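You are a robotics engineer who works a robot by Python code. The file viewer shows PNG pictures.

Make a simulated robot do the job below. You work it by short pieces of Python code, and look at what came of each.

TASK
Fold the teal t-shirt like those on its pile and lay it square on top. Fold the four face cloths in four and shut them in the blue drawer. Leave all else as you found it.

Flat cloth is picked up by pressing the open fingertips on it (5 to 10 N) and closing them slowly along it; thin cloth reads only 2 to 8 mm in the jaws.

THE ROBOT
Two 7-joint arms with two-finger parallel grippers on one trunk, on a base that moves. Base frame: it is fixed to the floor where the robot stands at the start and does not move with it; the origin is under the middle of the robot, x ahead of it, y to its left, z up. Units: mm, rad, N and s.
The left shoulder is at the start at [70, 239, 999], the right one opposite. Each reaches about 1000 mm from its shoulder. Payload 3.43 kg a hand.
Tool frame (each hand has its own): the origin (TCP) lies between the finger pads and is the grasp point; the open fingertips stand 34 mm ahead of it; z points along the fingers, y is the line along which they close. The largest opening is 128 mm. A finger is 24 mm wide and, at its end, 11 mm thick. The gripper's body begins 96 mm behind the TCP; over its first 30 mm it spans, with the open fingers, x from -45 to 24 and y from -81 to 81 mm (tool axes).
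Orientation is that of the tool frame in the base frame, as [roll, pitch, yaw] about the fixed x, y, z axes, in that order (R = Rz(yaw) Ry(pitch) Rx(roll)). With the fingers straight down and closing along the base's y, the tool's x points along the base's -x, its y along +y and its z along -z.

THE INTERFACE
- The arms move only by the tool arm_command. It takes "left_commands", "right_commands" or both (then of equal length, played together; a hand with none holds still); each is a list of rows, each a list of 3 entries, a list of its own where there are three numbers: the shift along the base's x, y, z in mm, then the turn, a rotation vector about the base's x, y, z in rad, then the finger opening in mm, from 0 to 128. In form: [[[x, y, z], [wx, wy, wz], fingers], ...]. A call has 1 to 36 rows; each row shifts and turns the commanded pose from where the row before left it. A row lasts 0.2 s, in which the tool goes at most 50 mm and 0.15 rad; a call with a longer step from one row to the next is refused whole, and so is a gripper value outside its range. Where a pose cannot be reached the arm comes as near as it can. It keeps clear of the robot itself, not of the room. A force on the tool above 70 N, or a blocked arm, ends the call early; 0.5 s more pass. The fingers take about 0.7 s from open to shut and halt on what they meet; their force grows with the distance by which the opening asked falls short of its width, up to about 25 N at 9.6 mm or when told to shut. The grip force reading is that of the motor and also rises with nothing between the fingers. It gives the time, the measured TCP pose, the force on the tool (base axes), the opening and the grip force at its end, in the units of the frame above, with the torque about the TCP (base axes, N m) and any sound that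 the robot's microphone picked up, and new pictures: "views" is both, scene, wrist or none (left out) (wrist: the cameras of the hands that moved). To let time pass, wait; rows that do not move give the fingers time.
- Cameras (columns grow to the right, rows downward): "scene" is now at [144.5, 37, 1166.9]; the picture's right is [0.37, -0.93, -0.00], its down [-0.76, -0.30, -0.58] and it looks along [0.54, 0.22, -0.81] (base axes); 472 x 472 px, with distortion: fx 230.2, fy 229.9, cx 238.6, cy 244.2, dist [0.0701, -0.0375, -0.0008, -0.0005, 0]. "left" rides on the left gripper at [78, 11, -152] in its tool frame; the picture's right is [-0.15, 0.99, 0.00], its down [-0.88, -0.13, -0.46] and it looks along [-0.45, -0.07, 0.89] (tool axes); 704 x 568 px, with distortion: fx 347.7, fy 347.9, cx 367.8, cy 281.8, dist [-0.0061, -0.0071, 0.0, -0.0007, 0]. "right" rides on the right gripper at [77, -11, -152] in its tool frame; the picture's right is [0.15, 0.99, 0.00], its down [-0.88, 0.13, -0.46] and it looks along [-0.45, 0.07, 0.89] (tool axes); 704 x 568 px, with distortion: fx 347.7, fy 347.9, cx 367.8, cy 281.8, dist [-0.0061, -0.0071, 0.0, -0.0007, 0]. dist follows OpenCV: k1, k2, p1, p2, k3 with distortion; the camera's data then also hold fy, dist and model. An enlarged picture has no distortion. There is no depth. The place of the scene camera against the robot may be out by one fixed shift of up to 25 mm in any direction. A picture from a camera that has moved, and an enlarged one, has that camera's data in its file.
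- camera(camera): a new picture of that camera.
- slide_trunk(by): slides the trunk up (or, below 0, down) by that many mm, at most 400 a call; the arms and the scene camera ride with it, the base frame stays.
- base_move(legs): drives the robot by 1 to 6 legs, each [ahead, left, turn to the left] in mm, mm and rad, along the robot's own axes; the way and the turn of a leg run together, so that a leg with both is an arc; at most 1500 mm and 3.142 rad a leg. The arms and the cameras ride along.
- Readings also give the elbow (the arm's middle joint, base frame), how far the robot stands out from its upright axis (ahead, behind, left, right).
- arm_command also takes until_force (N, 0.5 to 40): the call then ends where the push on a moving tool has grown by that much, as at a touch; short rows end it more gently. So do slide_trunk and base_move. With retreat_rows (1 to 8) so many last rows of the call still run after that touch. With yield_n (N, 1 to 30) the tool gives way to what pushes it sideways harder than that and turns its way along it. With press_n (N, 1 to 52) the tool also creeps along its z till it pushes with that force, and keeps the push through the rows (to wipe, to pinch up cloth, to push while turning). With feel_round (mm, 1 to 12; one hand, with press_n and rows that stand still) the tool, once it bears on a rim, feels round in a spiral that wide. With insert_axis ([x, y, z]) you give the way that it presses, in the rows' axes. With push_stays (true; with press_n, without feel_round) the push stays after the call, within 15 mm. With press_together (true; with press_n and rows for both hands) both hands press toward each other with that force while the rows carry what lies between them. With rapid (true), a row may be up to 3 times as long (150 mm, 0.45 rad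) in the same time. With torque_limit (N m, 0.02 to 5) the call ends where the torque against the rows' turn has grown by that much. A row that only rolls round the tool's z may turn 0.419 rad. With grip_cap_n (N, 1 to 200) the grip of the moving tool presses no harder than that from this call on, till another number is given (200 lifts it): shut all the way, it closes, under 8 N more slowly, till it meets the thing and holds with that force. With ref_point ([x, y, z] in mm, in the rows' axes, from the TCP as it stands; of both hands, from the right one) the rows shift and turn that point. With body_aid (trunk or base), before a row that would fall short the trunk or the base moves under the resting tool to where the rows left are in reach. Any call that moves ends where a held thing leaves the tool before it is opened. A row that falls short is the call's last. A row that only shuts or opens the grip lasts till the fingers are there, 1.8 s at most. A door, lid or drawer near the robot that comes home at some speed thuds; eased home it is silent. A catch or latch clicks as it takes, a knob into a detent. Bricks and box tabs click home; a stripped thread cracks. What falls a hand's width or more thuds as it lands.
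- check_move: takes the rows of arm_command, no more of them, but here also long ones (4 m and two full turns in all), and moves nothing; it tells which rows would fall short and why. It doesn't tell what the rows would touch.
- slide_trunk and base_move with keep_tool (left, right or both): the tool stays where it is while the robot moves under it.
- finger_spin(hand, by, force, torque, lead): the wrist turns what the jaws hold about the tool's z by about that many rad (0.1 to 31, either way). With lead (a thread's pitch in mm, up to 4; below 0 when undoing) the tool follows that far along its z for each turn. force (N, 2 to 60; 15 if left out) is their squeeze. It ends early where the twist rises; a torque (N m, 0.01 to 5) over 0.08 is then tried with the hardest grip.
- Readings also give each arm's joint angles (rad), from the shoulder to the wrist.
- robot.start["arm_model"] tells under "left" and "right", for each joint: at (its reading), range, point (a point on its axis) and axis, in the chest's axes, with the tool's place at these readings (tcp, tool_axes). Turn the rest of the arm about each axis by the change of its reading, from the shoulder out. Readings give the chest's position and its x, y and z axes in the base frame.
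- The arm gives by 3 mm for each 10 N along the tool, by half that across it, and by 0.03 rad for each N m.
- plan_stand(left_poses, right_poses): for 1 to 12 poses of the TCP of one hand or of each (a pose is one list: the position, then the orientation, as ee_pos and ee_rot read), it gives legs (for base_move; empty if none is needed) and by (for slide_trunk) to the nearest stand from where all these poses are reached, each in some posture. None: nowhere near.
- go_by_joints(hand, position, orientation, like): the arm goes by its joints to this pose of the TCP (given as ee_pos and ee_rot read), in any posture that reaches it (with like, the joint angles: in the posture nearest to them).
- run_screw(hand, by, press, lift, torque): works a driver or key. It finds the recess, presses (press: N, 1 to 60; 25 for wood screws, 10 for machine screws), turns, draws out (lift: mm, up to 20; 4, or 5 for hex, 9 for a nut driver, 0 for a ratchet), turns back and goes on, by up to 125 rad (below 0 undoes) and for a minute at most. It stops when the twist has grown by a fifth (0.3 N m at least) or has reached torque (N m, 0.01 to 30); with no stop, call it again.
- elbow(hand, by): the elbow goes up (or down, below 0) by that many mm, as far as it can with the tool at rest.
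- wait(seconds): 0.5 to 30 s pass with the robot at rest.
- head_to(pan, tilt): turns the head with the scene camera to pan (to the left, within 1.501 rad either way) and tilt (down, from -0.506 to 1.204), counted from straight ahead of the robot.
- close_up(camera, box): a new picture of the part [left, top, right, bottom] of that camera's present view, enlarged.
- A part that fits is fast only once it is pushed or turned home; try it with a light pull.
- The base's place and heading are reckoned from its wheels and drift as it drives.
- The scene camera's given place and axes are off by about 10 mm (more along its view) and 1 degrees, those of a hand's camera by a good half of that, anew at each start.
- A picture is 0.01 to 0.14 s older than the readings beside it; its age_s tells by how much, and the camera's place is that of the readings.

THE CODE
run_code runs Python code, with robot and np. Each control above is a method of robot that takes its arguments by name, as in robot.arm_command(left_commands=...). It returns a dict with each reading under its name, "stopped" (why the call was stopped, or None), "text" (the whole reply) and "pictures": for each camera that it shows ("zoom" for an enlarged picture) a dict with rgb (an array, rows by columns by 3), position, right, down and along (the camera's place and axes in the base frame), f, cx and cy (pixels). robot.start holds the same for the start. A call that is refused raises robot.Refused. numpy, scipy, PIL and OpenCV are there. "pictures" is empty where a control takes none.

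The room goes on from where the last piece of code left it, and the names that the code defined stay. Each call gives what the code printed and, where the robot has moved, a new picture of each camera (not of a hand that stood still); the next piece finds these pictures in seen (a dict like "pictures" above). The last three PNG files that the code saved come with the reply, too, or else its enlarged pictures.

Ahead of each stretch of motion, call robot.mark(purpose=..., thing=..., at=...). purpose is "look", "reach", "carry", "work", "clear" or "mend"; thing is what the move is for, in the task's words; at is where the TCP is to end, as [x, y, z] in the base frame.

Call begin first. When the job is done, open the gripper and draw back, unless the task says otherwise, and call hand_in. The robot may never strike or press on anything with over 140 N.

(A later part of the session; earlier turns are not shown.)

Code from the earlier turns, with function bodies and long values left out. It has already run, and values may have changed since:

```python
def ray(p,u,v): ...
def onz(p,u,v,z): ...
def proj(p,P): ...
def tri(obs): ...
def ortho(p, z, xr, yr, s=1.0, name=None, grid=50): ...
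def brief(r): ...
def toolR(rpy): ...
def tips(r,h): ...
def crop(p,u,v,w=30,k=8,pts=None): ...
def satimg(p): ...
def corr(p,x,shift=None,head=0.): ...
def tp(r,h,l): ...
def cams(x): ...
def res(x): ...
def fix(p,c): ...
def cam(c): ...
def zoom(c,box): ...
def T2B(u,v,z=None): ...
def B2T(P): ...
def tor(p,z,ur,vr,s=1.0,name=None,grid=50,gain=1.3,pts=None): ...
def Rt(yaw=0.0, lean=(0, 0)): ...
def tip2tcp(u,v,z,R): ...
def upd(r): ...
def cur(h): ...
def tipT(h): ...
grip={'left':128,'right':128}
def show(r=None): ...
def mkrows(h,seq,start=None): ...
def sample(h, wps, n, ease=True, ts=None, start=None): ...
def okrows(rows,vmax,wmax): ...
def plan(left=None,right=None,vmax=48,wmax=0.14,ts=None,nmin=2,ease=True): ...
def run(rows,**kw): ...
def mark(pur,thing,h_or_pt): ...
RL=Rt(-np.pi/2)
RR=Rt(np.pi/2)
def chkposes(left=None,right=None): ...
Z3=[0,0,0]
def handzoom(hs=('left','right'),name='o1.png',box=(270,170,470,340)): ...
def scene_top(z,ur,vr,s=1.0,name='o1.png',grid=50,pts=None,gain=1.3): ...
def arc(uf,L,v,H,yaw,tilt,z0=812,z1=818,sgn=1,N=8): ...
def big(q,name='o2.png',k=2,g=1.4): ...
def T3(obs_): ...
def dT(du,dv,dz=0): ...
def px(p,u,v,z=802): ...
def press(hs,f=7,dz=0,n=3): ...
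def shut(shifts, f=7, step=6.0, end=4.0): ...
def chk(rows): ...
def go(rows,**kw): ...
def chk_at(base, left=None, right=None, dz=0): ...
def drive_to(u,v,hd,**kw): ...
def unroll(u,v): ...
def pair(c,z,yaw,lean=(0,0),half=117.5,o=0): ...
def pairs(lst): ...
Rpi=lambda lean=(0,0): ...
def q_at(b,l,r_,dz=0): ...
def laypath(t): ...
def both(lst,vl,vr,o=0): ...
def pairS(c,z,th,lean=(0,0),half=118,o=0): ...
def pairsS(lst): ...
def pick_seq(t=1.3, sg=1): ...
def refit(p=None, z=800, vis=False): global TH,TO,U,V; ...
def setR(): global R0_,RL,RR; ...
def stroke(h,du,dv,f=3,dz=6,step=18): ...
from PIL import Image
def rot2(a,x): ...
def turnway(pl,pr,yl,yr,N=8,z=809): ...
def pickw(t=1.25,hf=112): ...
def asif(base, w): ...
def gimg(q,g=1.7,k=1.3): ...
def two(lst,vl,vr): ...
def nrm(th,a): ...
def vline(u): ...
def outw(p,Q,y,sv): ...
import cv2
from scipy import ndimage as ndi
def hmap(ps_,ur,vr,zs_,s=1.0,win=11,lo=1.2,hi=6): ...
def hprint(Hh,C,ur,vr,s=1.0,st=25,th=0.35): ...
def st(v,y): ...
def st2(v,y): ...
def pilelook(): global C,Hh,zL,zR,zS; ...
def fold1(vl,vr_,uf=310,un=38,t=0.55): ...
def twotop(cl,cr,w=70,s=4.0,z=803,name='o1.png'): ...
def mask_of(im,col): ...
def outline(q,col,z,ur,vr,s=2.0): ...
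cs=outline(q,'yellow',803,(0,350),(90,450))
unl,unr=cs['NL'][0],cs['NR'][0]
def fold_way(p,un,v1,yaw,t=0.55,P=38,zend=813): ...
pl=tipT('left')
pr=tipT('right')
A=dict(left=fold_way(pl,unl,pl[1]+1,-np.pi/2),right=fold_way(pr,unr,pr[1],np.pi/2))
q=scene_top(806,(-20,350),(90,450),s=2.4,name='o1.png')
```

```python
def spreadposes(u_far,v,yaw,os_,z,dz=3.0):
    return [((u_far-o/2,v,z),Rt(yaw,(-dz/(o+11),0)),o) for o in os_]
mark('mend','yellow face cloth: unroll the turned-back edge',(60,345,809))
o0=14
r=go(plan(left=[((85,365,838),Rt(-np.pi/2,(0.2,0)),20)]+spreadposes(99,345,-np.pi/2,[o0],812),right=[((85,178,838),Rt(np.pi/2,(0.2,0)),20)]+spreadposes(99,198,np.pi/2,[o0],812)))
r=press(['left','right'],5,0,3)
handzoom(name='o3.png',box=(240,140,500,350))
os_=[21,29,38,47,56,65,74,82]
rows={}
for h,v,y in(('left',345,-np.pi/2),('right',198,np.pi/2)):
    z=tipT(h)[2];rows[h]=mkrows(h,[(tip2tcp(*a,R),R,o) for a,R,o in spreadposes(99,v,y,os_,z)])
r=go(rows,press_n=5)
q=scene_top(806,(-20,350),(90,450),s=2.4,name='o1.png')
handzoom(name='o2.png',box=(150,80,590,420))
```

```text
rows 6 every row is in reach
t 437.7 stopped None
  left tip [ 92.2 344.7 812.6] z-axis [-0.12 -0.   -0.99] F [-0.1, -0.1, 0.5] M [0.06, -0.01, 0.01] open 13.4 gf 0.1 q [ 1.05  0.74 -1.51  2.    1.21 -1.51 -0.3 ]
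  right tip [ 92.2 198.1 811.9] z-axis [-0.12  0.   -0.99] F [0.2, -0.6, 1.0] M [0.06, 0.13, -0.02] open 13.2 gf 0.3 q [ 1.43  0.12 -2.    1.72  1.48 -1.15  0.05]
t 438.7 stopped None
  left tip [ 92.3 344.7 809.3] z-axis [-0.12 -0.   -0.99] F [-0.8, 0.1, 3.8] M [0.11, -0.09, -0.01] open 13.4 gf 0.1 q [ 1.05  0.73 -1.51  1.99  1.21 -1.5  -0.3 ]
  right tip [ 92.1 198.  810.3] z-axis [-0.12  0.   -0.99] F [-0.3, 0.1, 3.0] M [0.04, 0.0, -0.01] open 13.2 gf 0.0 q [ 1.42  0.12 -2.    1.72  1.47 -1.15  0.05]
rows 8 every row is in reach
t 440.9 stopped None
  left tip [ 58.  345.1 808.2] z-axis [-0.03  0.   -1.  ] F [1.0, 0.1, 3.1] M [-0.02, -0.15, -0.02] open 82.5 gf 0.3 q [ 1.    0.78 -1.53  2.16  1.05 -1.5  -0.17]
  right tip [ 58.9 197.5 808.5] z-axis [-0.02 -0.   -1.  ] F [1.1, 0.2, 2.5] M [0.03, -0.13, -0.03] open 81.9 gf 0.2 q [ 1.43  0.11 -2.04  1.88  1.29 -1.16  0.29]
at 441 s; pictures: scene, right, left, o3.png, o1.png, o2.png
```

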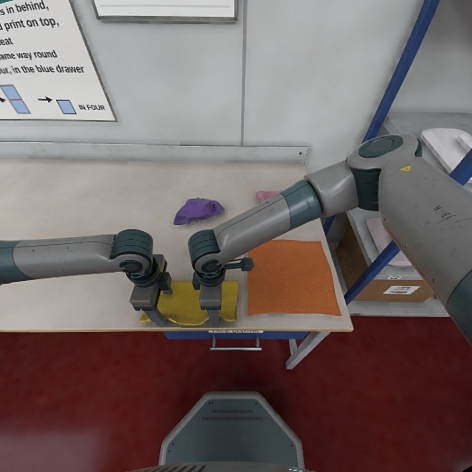

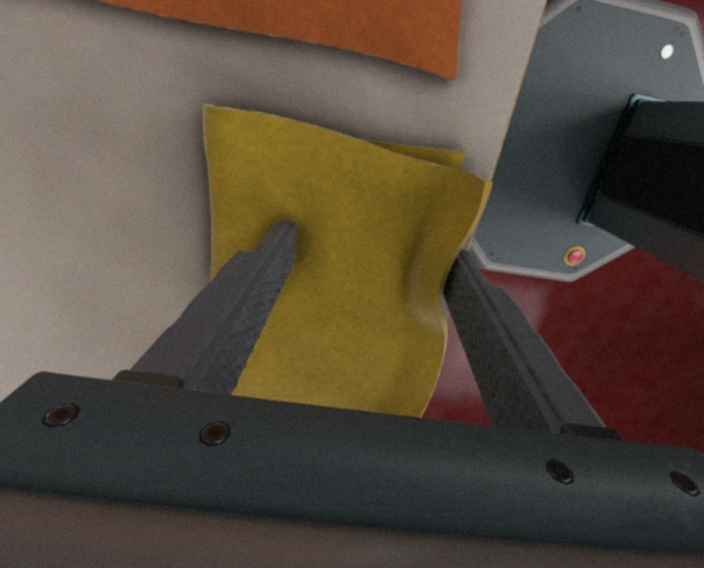

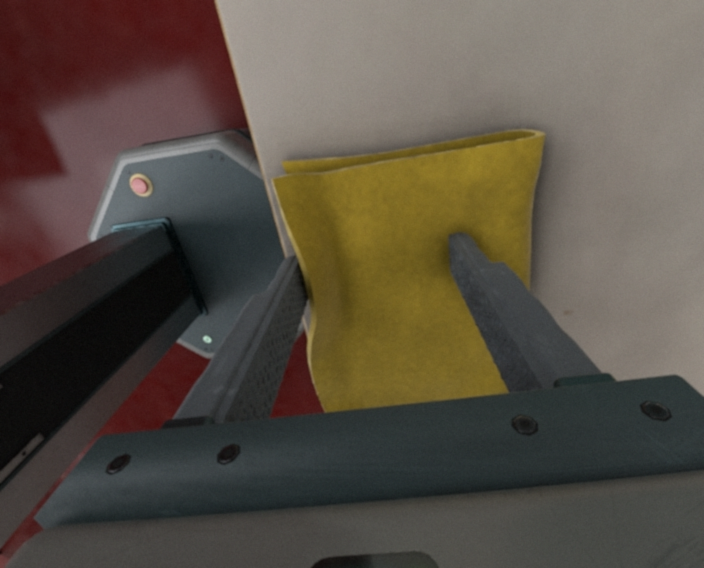

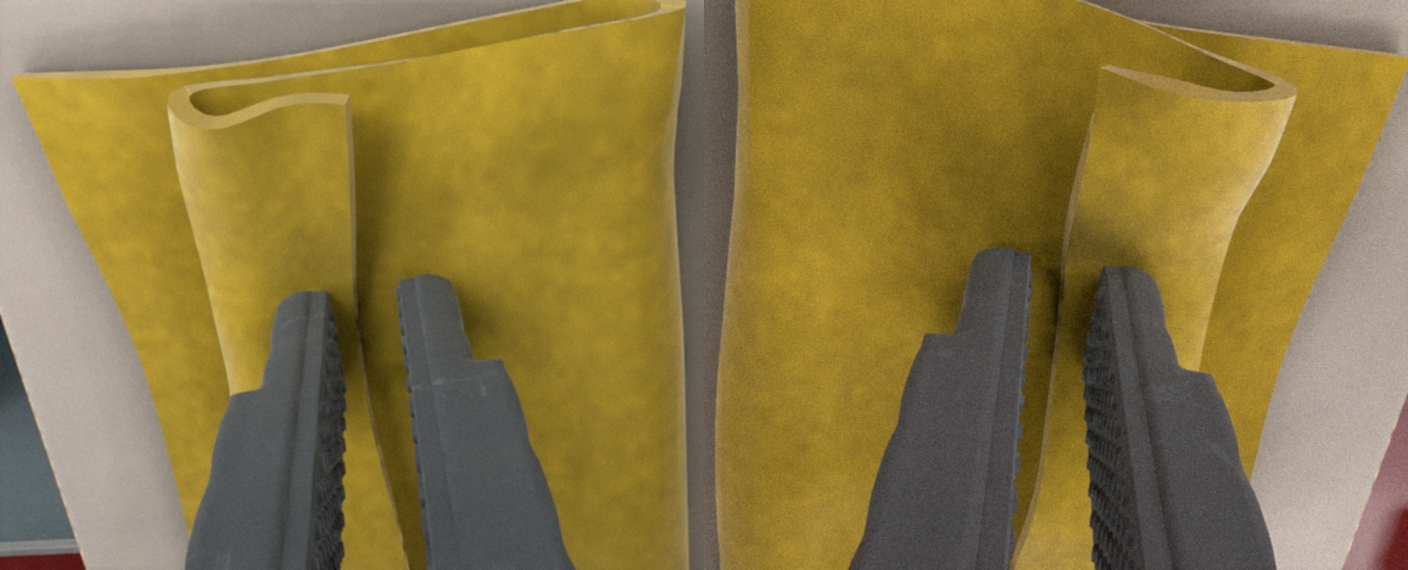

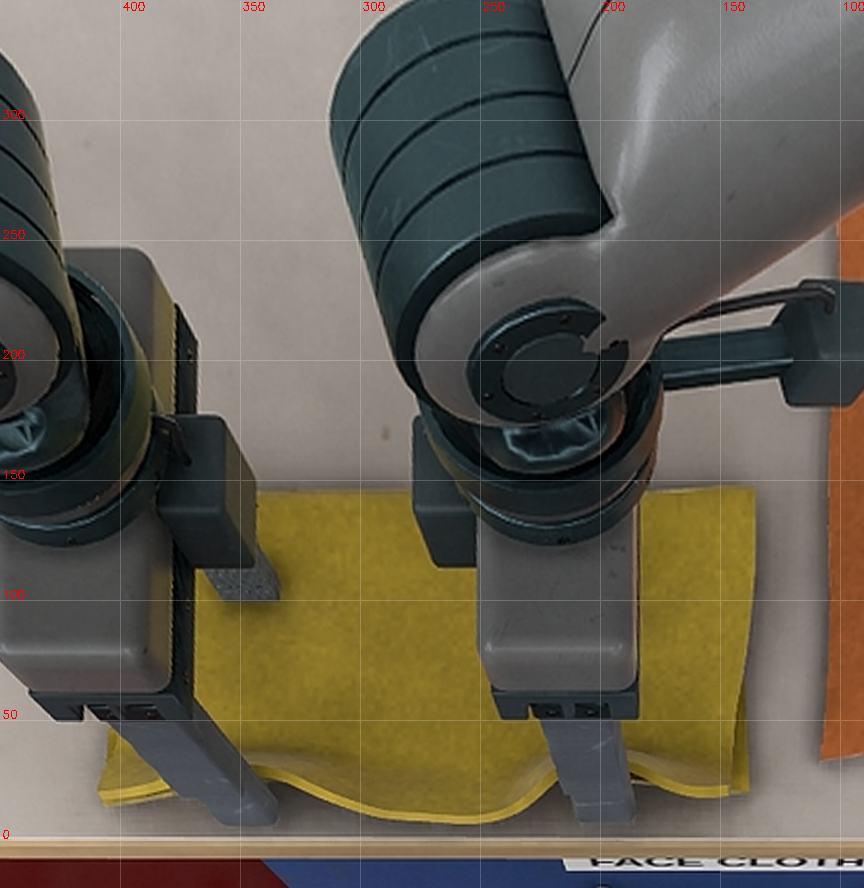

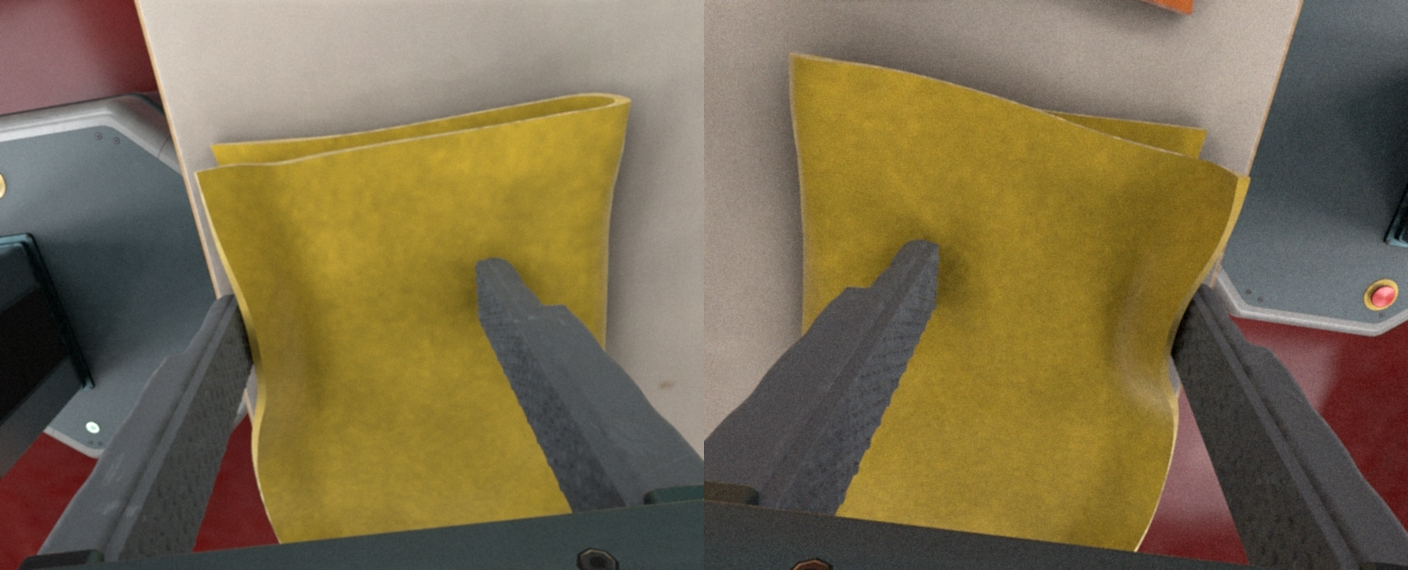

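```python
mark('clear','yellow face cloth',(30,345,900))
r=go(plan(left=[((44,345,814),RL,100),((38,345,850),Rt(-np.pi/2,(0.08,0)),100),((45,350,905),Rt(-np.pi/2,(0.1,0)),70)],right=[((44,198,814),RR,100),((38,195,850),Rt(np.pi/2,(0.12,0)),100),((25,170,905),Rt(np.pi/2,(0.25,0)),70)],vmax=35))
q=scene_top(806,(-20,350),(-200,450),s=1.6,name='o1.png')
big(zoom('scene',[150,310,330,400]),'o2.png',2,1.6)
```

```text
rows 5 every row is in reach
t 442.4 stopped None
  left tip [ 44.7 349.7 904. ] z-axis [ 0.09 -0.   -1.  ] F [-0.2, -0.3, 1.0] M [0.04, -0.01, 0.0] open 70.1 gf 0.1 q [ 1.11  0.83 -1.46  2.42  1.09 -1.65 -0.01]
  right tip [ 24.6 170.5 903.8] z-axis [ 0.24  0.   -0.97] F [-0.5, 0.5, -1.2] M [-0.08, -0.14, -0.06] open 69.7 gf 0.1 q [ 1.58  0.09 -2.02  2.29  1.07 -1.4   0.73]
at 442 s; pictures: scene, right, left, o1.png, o2.png
```

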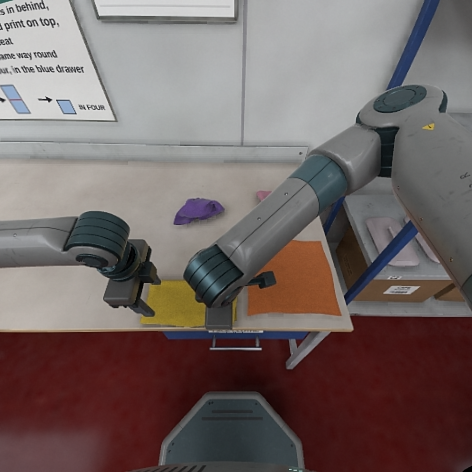

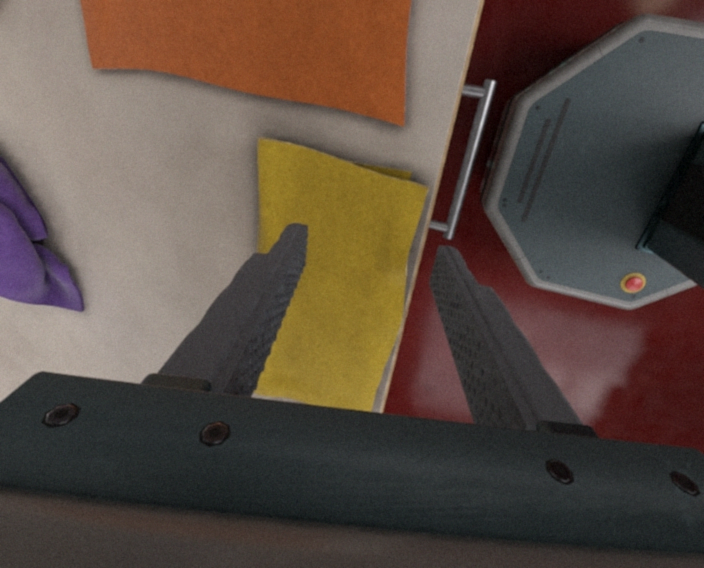

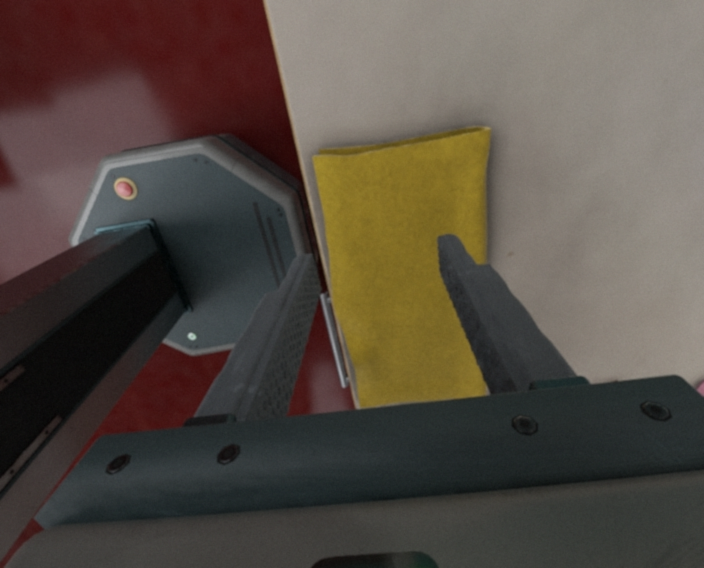

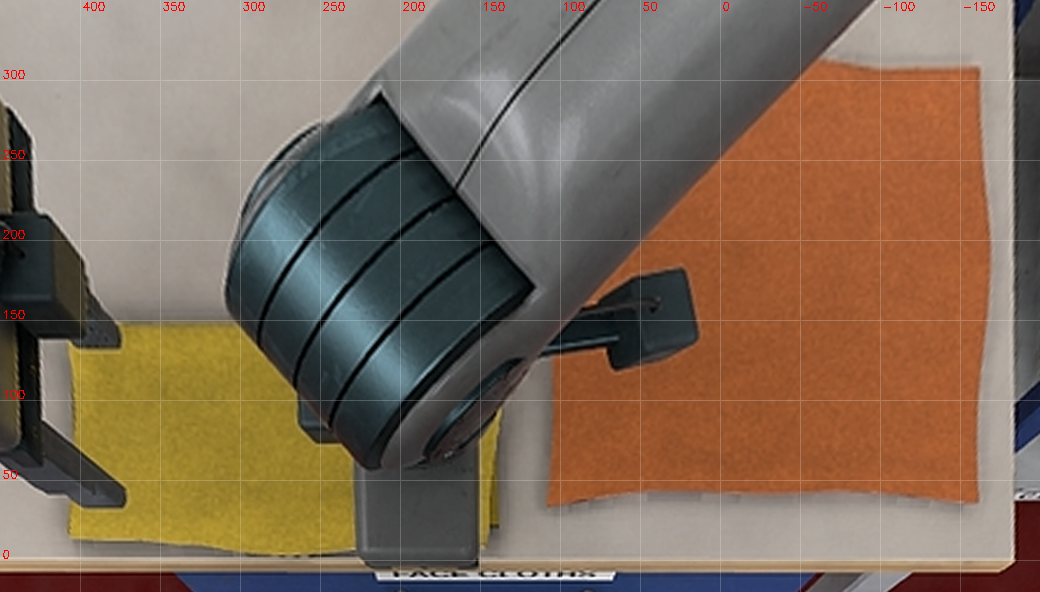

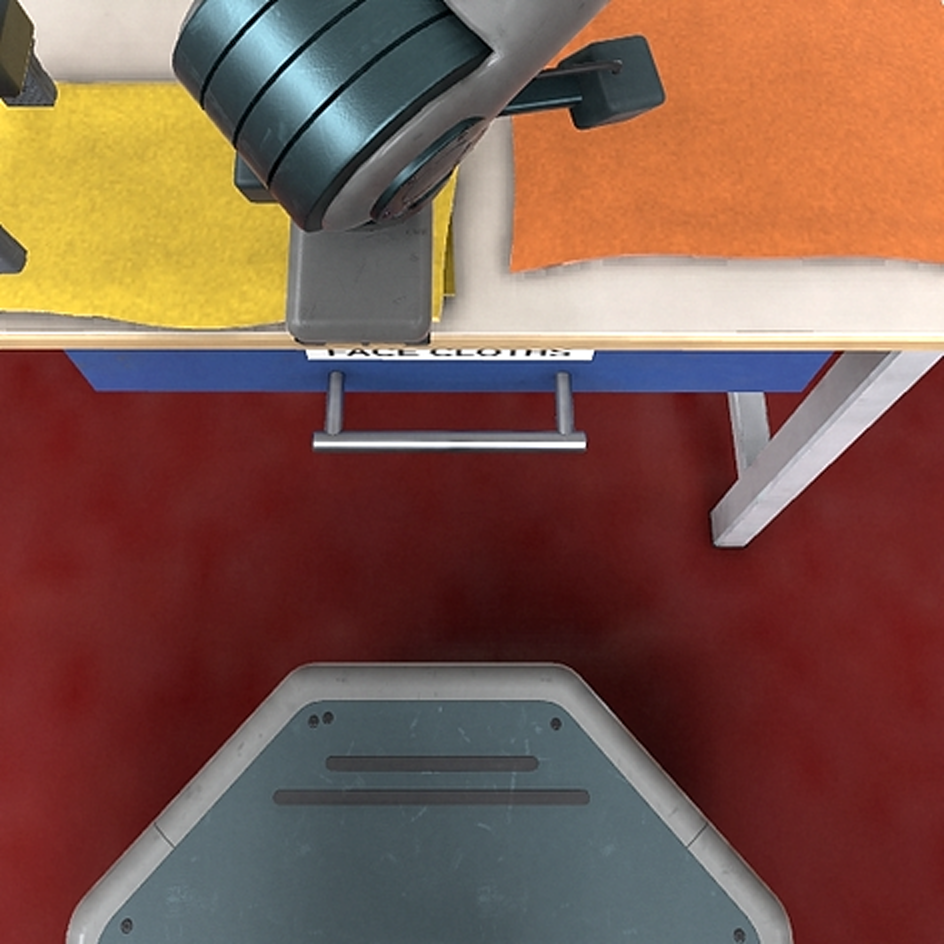

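```python
ps=cam('scene');pl_=cam('left');pr_=cam('right');zs=zoom('scene',[150,310,330,400])
hL=T3([(zs,313/2,441/2),(pl_,324,295),(pr_,450,238)]);hR=T3([(zs,586/2,441/2),(pl_,345,386),(pr_,490,81)]);print(hL,hR)
zh=(hL[0][2]+hR[0][2])/2
print('posts',px(zs,335/2,376/2,zh),px(zs,564/2,376/2,zh))
uf=px(zs,335/2,376/2,zh)[0]
for z in (600,610,620,630,640): print(z,px(zs,95/2,391/2,z).round(0),px(zs,802/2,392/2,z).round(0))
print('bar dia',np.linalg.norm(px(zs,225,432/2,zh)-px(zs,225,451/2,zh)))
print('column',px(pr_,640,248,300),px(pl_,188,308,300),px(pl_,152,222,300))
```

```text
(array([-21.8, 220.5, 675.1]), [1.4, 2.3, 1.9]) (array([-21. ,  58.2, 673. ]), [0.6, 0.4, 0.4])
posts [ 15.8 211.1 674.1] [ 15.9  69.5 674. ]
600 [ 27. 378. 600.] [ 26. -97. 600.]
610 [ 24. 375. 610.] [ 24. -95. 610.]
620 [ 21. 372. 620.] [ 21. -92. 620.]
630 [ 19. 369. 630.] [ 18. -89. 630.]
640 [ 16. 367. 640.] [ 16. -86. 640.]
bar dia 10.599999999999998
column [-408.5  265.6  300. ] [-406.8   59.6  300. ] [-403.   281.9  300. ]
at 442 s; pictures: 749_zoom.png
```

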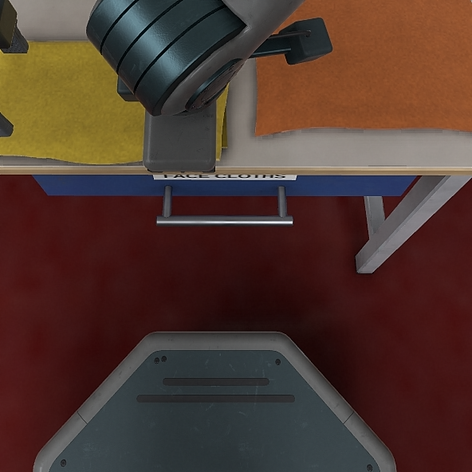

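```python
mark('reach','orange face cloth',(172,80,804))
r=go(plan(left=[((130,190,900),Rt(-np.pi/2,(0.03,0)),50),((172,81,845),RL,40)],right=[((125,-20,900),Rt(np.pi/2,(0.08,0)),50),((172,-144,845),RR,40)]))
print(r['stands out'],B2T(r['right_elbow']))
pl_=cam('left');pr_=cam('right')
a=tor(pl_,803,(10,340),(10,150),2.5,None,25,1.4);b=tor(pr_,803,(10,340),(-210,-70),2.5,None,25,1.4)
Image.fromarray(np.hstack([np.array(a),np.array(b)])).save('o1.png')
```

```text
rows 9 every row is in reach
t 445.6 stopped None
  left tip [172.2  80.5 845.3] z-axis [-0. -0. -1.] F [-0.3, -0.1, 0.2] M [0.0, -0.06, 0.01] open 40.1 gf 0.0 q [ 1.15  0.12 -1.49  1.58  1.15 -1.59 -0.14]
  right tip [ 171.4 -144.8  845.4] z-axis [ 0. -0. -1.] F [0.5, 0.3, 0.0] M [-0.05, 0.07, -0.04] open 41.8 gf 0.0 q [ 1.6   0.84 -2.13  1.9   1.39 -1.06 -0.47]
[610.0, 300.0, 320.0, 630.0] [   6.108 -386.629 1289.   ]
at 446 s; pictures: scene, right, left, o1.png
```

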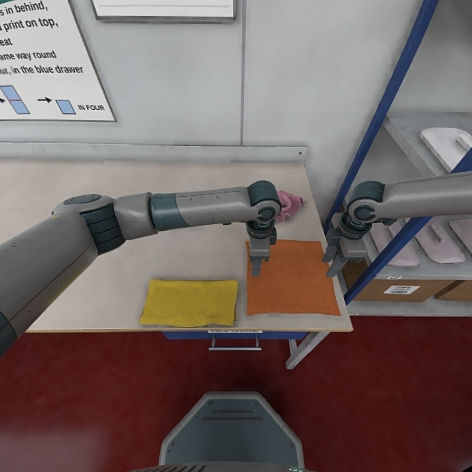

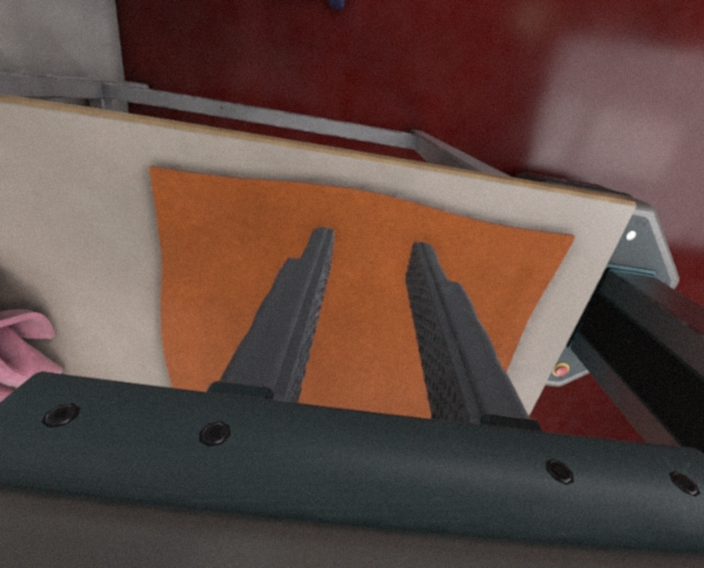

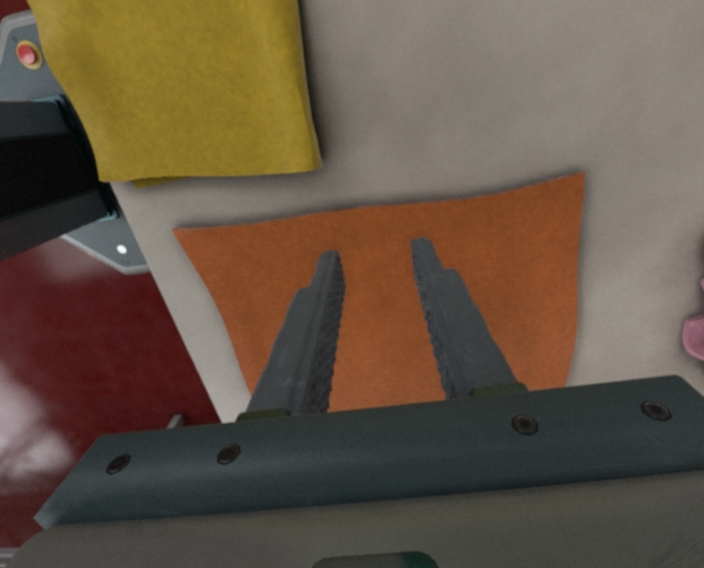

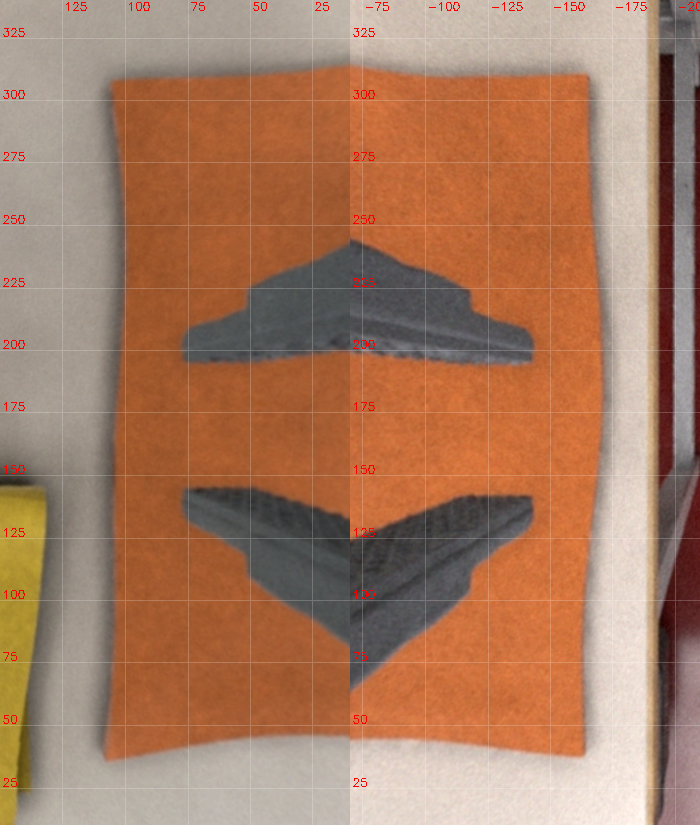

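```python
def pinch(hs,f=7,step=8.,n=3):
    r=press(hs,f,0,n)
    k=max(int(np.ceil(grip[h]/step)) for h in hs)
    return run({h:[[Z3,Z3,float(o)] for o in np.linspace(grip[h],0,k+1)[1:]]+[[Z3,Z3,0]] for h in hs},press_n=f)
r=go(plan(left=[((174,76,807),RL,40)],right=[((174,-141,807),RR,40)],vmax=25))
r=pinch(['left','right'])
handzoom(name='o2.png',box=(270,160,470,330))
mark('work','orange face cloth: fold in half',(190,76,940))
r=go(plan(**both([(178,860,0),(192,938,0)],76,-141),vmax=30))
big(zoom('scene',[215,210,365,340]),'o1.png',2,1.3)
```

```text
rows 2 every row is in reach
t 446.7 stopped None
  left tip [173.5  76.  806.7] z-axis [ 0.  0. -1.] F [-0.5, -0.2, 0.8] M [0.03, -0.1, 0.01] open 40.1 gf 0.0 q [ 1.1   0.1  -1.52  1.51  1.1  -1.54 -0.17]
  right tip [ 174.1 -140.7  807.1] z-axis [ 0.    0.01 -1.  ] F [0.7, 0.1, 0.1] M [-0.02, 0.13, -0.03] open 41.8 gf 0.0 q [ 1.52  0.81 -2.13  1.84  1.35 -1.01 -0.47]
t 447.8 stopped None
  left tip [173.5  76.1 803.8] z-axis [ 0.01  0.   -1.  ] F [0.6, 0.2, 6.2] M [0.05, -0.05, 0.0] open 40.1 gf 0.0 q [ 1.1   0.1  -1.52  1.5   1.09 -1.53 -0.17]
  right tip [ 174.2 -140.7  804.1] z-axis [-0.    0.01 -1.  ] F [-0.9, -1.2, 8.0] M [-0.07, 0.04, -0.01] open 39.5 gf 0.0 q [ 1.51  0.8  -2.12  1.83  1.35 -1.   -0.48]
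t 451.0 stopped None
  left tip [173.3  75.6 803.5] z-axis [ 0.01  0.   -1.  ] F [-0.1, 0.4, 7.1] M [0.01, -0.07, 0.01] open 5.0 gf 16.0 q [ 1.09  0.1  -1.52  1.5   1.09 -1.53 -0.17]
  right tip [ 174.4 -140.4  804. ] z-axis [ 0.01  0.01 -1.  ] F [0.5, 0.6, 6.6] M [0.0, 0.0, -0.03] open 4.8 gf 16.5 q [ 1.51  0.81 -2.12  1.83  1.34 -1.   -0.47]
rows 6 every row is in reach
t 452.8 stopped None
  left tip [192.1  76.  935.7] z-axis [-0.  0. -1.] F [0.2, -1.8, 0.4] M [0.07, -0.04, -0.01] open 4.8 gf 15.3 q [ 1.25  0.11 -1.39  1.58  1.25 -1.71 -0.14]
  right tip [ 192.7 -141.7  935.3] z-axis [-0. -0. -1.] F [-0.3, 0.9, -0.5] M [0.07, -0.03, -0.04] open 4.8 gf 16.2 q [ 1.72  0.86 -2.04  1.91  1.54 -1.21 -0.54]
at 454 s; pictures: scene, right, left, o2.png, o1.png
```

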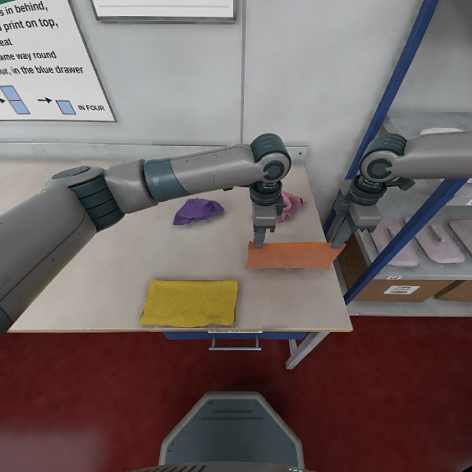

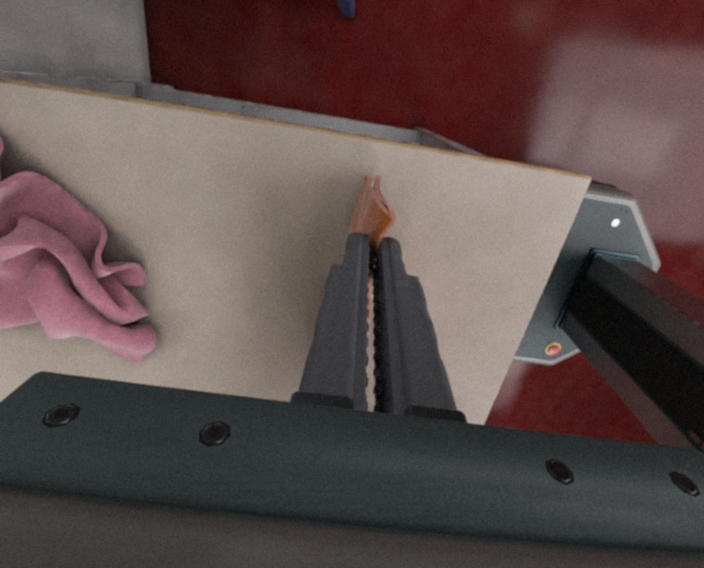

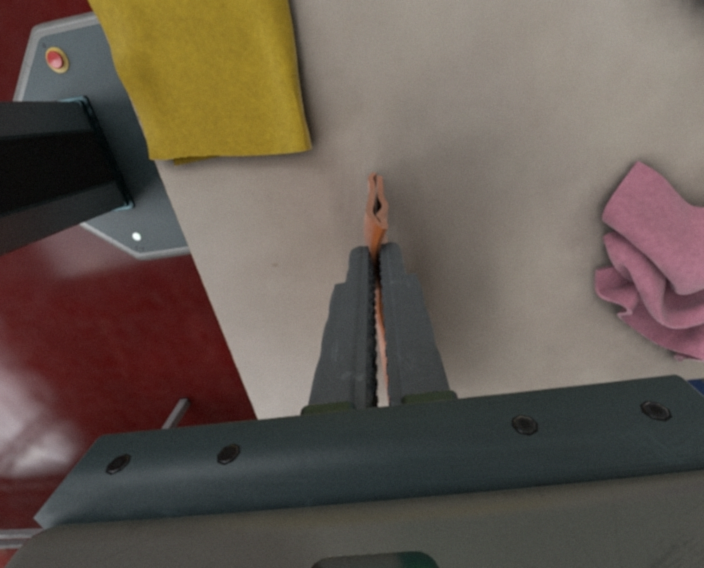

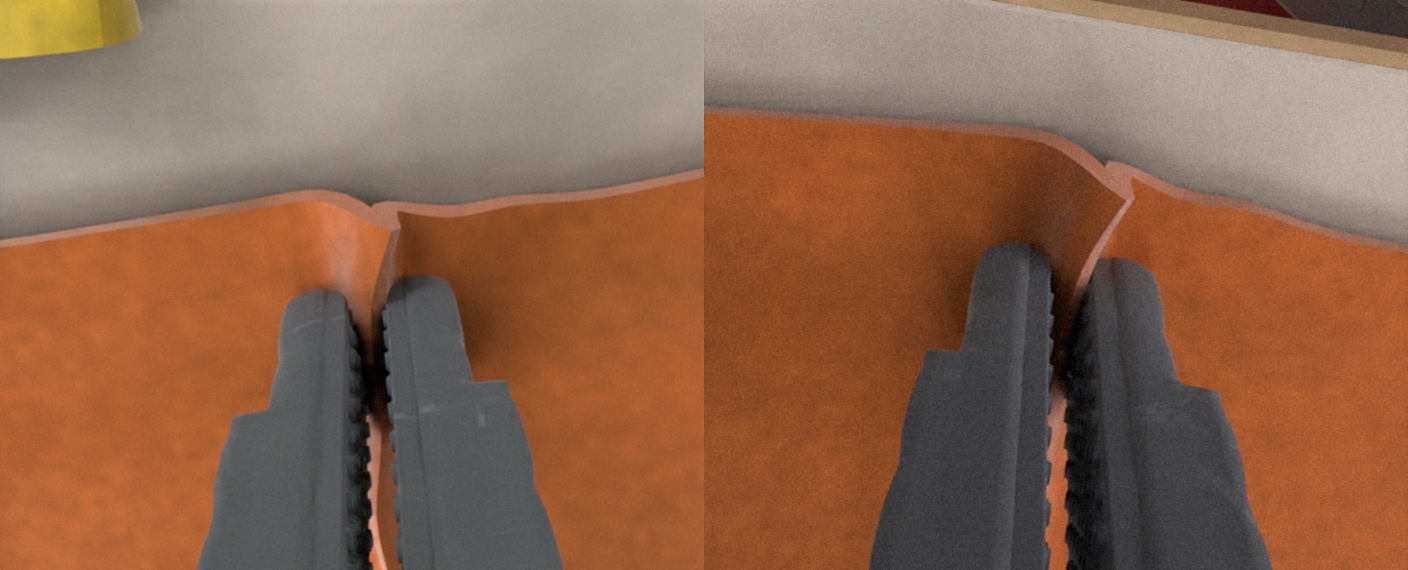

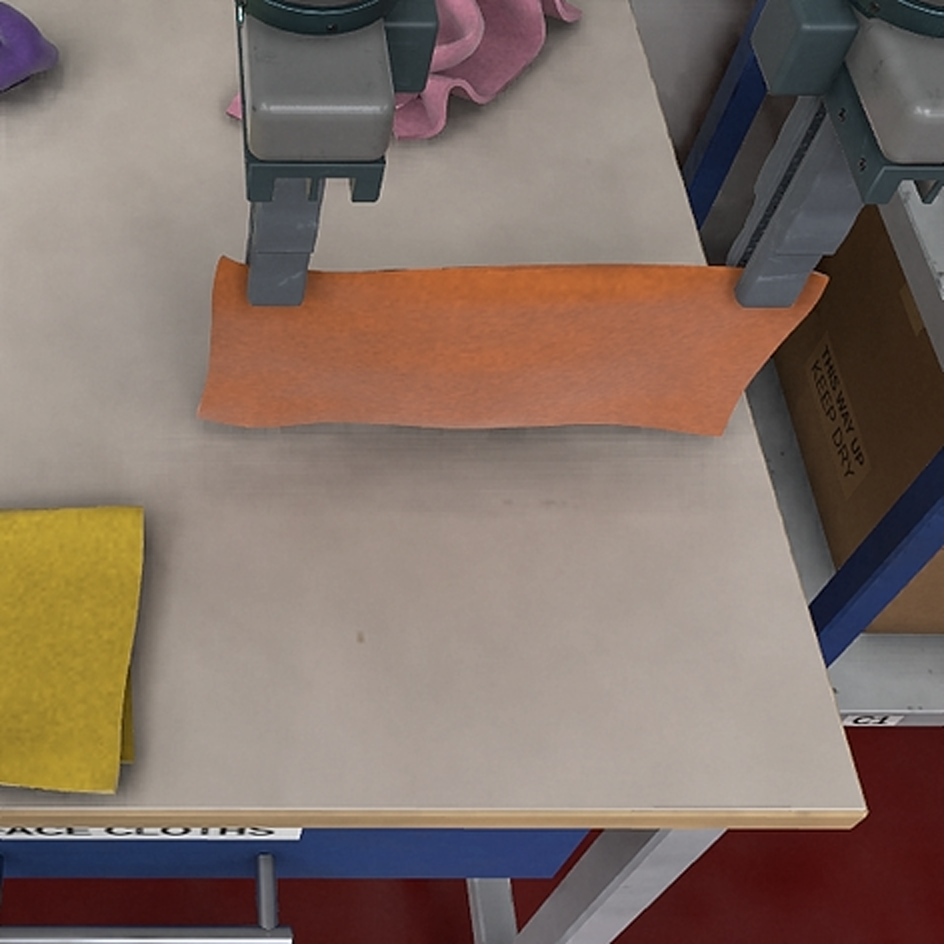

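```python
A=both([(172,922,0.05),(145,896,0.15),(105,858,0.28),(72,828,0.38),(55,816,0.42)],78,-139)
r=go(plan(**A,vmax=26))
mark('clear','orange face cloth',(70,78,900))
r=go({h:[[dT(0,0,4),Z3,18],[dT(-1,0,5),Z3,32],[dT(0,0,12),Z3,36]] for h in('left','right')})
r=go(plan(left=[((62,82,870),Rt(-np.pi/2,(0.3,0)),36),((160,200,930),RL,36),((300,370,940),RL,36)],right=[((62,-135,870),Rt(np.pi/2,(0.3,0)),36),((160,-60,930),RR,36),((300,90,940),RR,36)]))
q=scene_top(806,(-20,650),(-220,480),s=1.35,name='o1.png')
```

```text
rows 9 every row is in reach
t 457.7 stopped None
  left tip [ 55.   78.5 815.9] z-axis [ 0.4  -0.   -0.91] F [0.1, -0.2, 1.4] M [-0.1, 0.13, 0.03] open 4.8 gf 14.8 q [ 1.02  0.09 -1.78  2.05  0.58 -1.78  0.4 ]
  right tip [  55.9 -138.2  816.3] z-axis [ 0.41 -0.01 -0.91] F [-0.7, 0.9, -0.8] M [-0.07, -0.09, -0.07] open 4.6 gf 15.9 q [ 1.29  1.02 -2.17  2.42  0.34 -1.24  0.2 ]
rows 3 every row is in reach
t 458.9 stopped None
  left tip [ 54.2  79.1 836.5] z-axis [ 0.41  0.   -0.91] F [-0.2, 0.3, 0.9] M [-0.09, 0.05, -0.01] open 36.1 gf 0.0 q [ 1.04  0.08 -1.76  2.09  0.61 -1.82  0.4 ]
  right tip [  54.2 -139.   836.8] z-axis [ 0.4  -0.   -0.91] F [-0.3, -0.2, -1.6] M [0.08, -0.11, -0.05] open 35.7 gf 0.1 q [ 1.33  1.04 -2.16  2.46  0.39 -1.26  0.18]
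rows 13 every row is in reach
t 462.7 stopped None
  left tip [300.2 371.  940.1] z-axis [ 0. -0. -1.] F [-0.2, -0.5, 0.5] M [0.09, -0.04, 0.0] open 36.1 gf 0.0 q [ 1.33  0.62 -1.41  1.53  1.37 -1.57 -0.67]
  right tip [300.9  91.  940.3] z-axis [ 0. -0. -1.] F [0.2, -0.4, 0.0] M [0.08, 0.01, -0.04] open 35.7 gf 0.0 q [ 1.61  0.3  -1.88  1.41  1.65 -1.28 -0.48]
at 463 s; pictures: scene, right, left, o1.png
```

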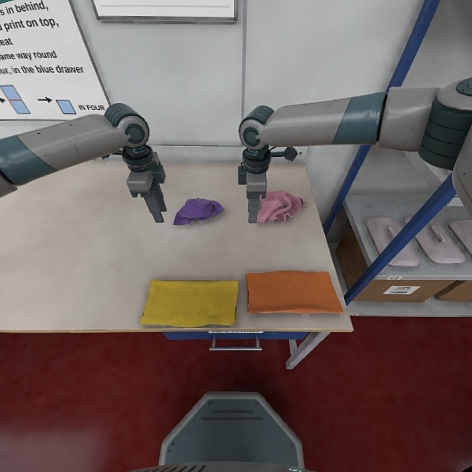

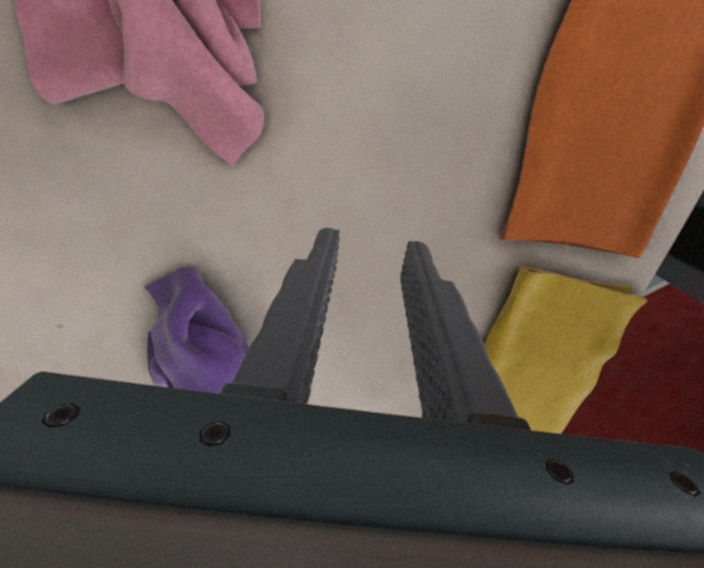

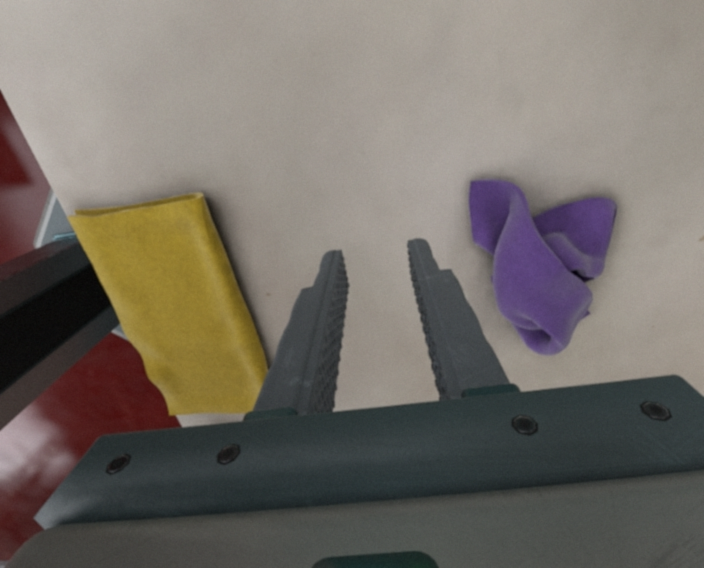

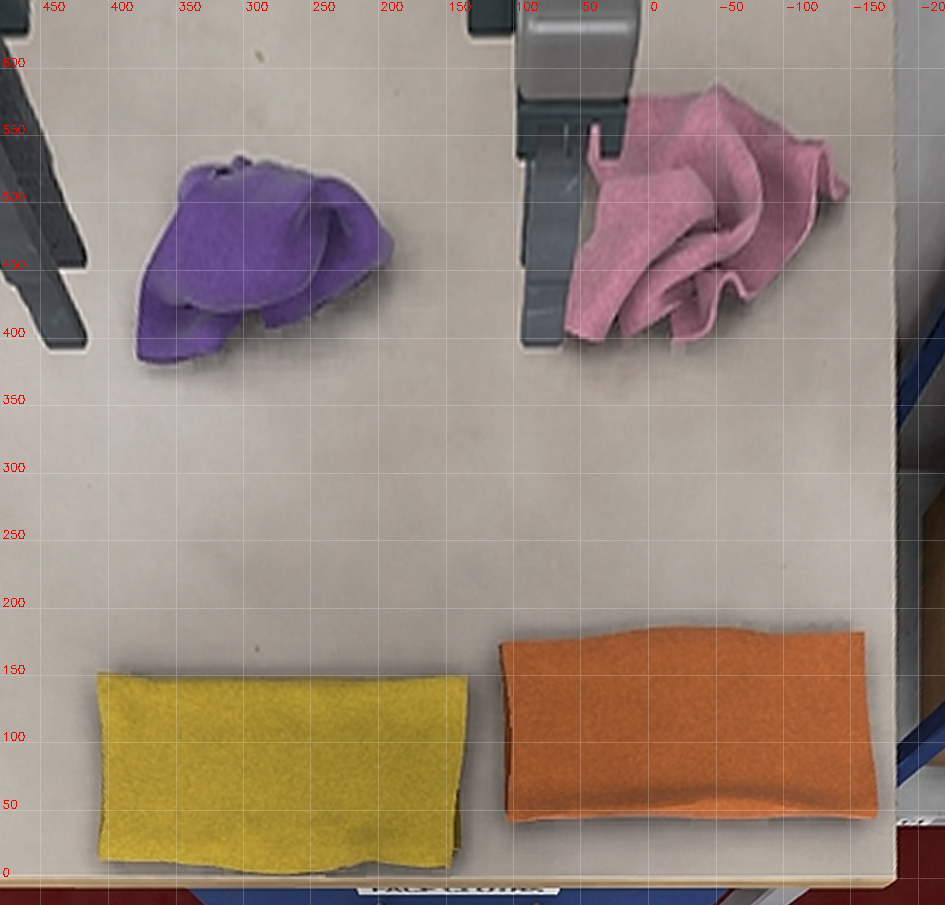

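```python
zsP=zoom('scene',[160,180,240,240]);zlP=zoom('left',[440,160,640,370]);zrP=zoom('right',[120,240,280,400])
def side(qs,name,g=1.5,h=640):
    ims=[]
    for q in qs:
        im=np.clip(255*(np.clip(q['rgb']/255.*g,0,1))**0.9,0,255).astype(np.uint8);k=h/im.shape[0]
        ims.append(np.array(Image.fromarray(im).resize((int(im.shape[1]*k),h),Image.LANCZOS)))
    Image.fromarray(np.hstack(ims)).save(name)
side([zsP,zlP],'o1.png',1.6,700);side([zrP],'o2.png',1.7,700)
side([zoom('scene',[240,170,320,240]),zoom('right',[0,0,290,190])],'o3.png',1.4,700)
```

```text
at 463 s; pictures: o1.png, o2.png, o3.png
```

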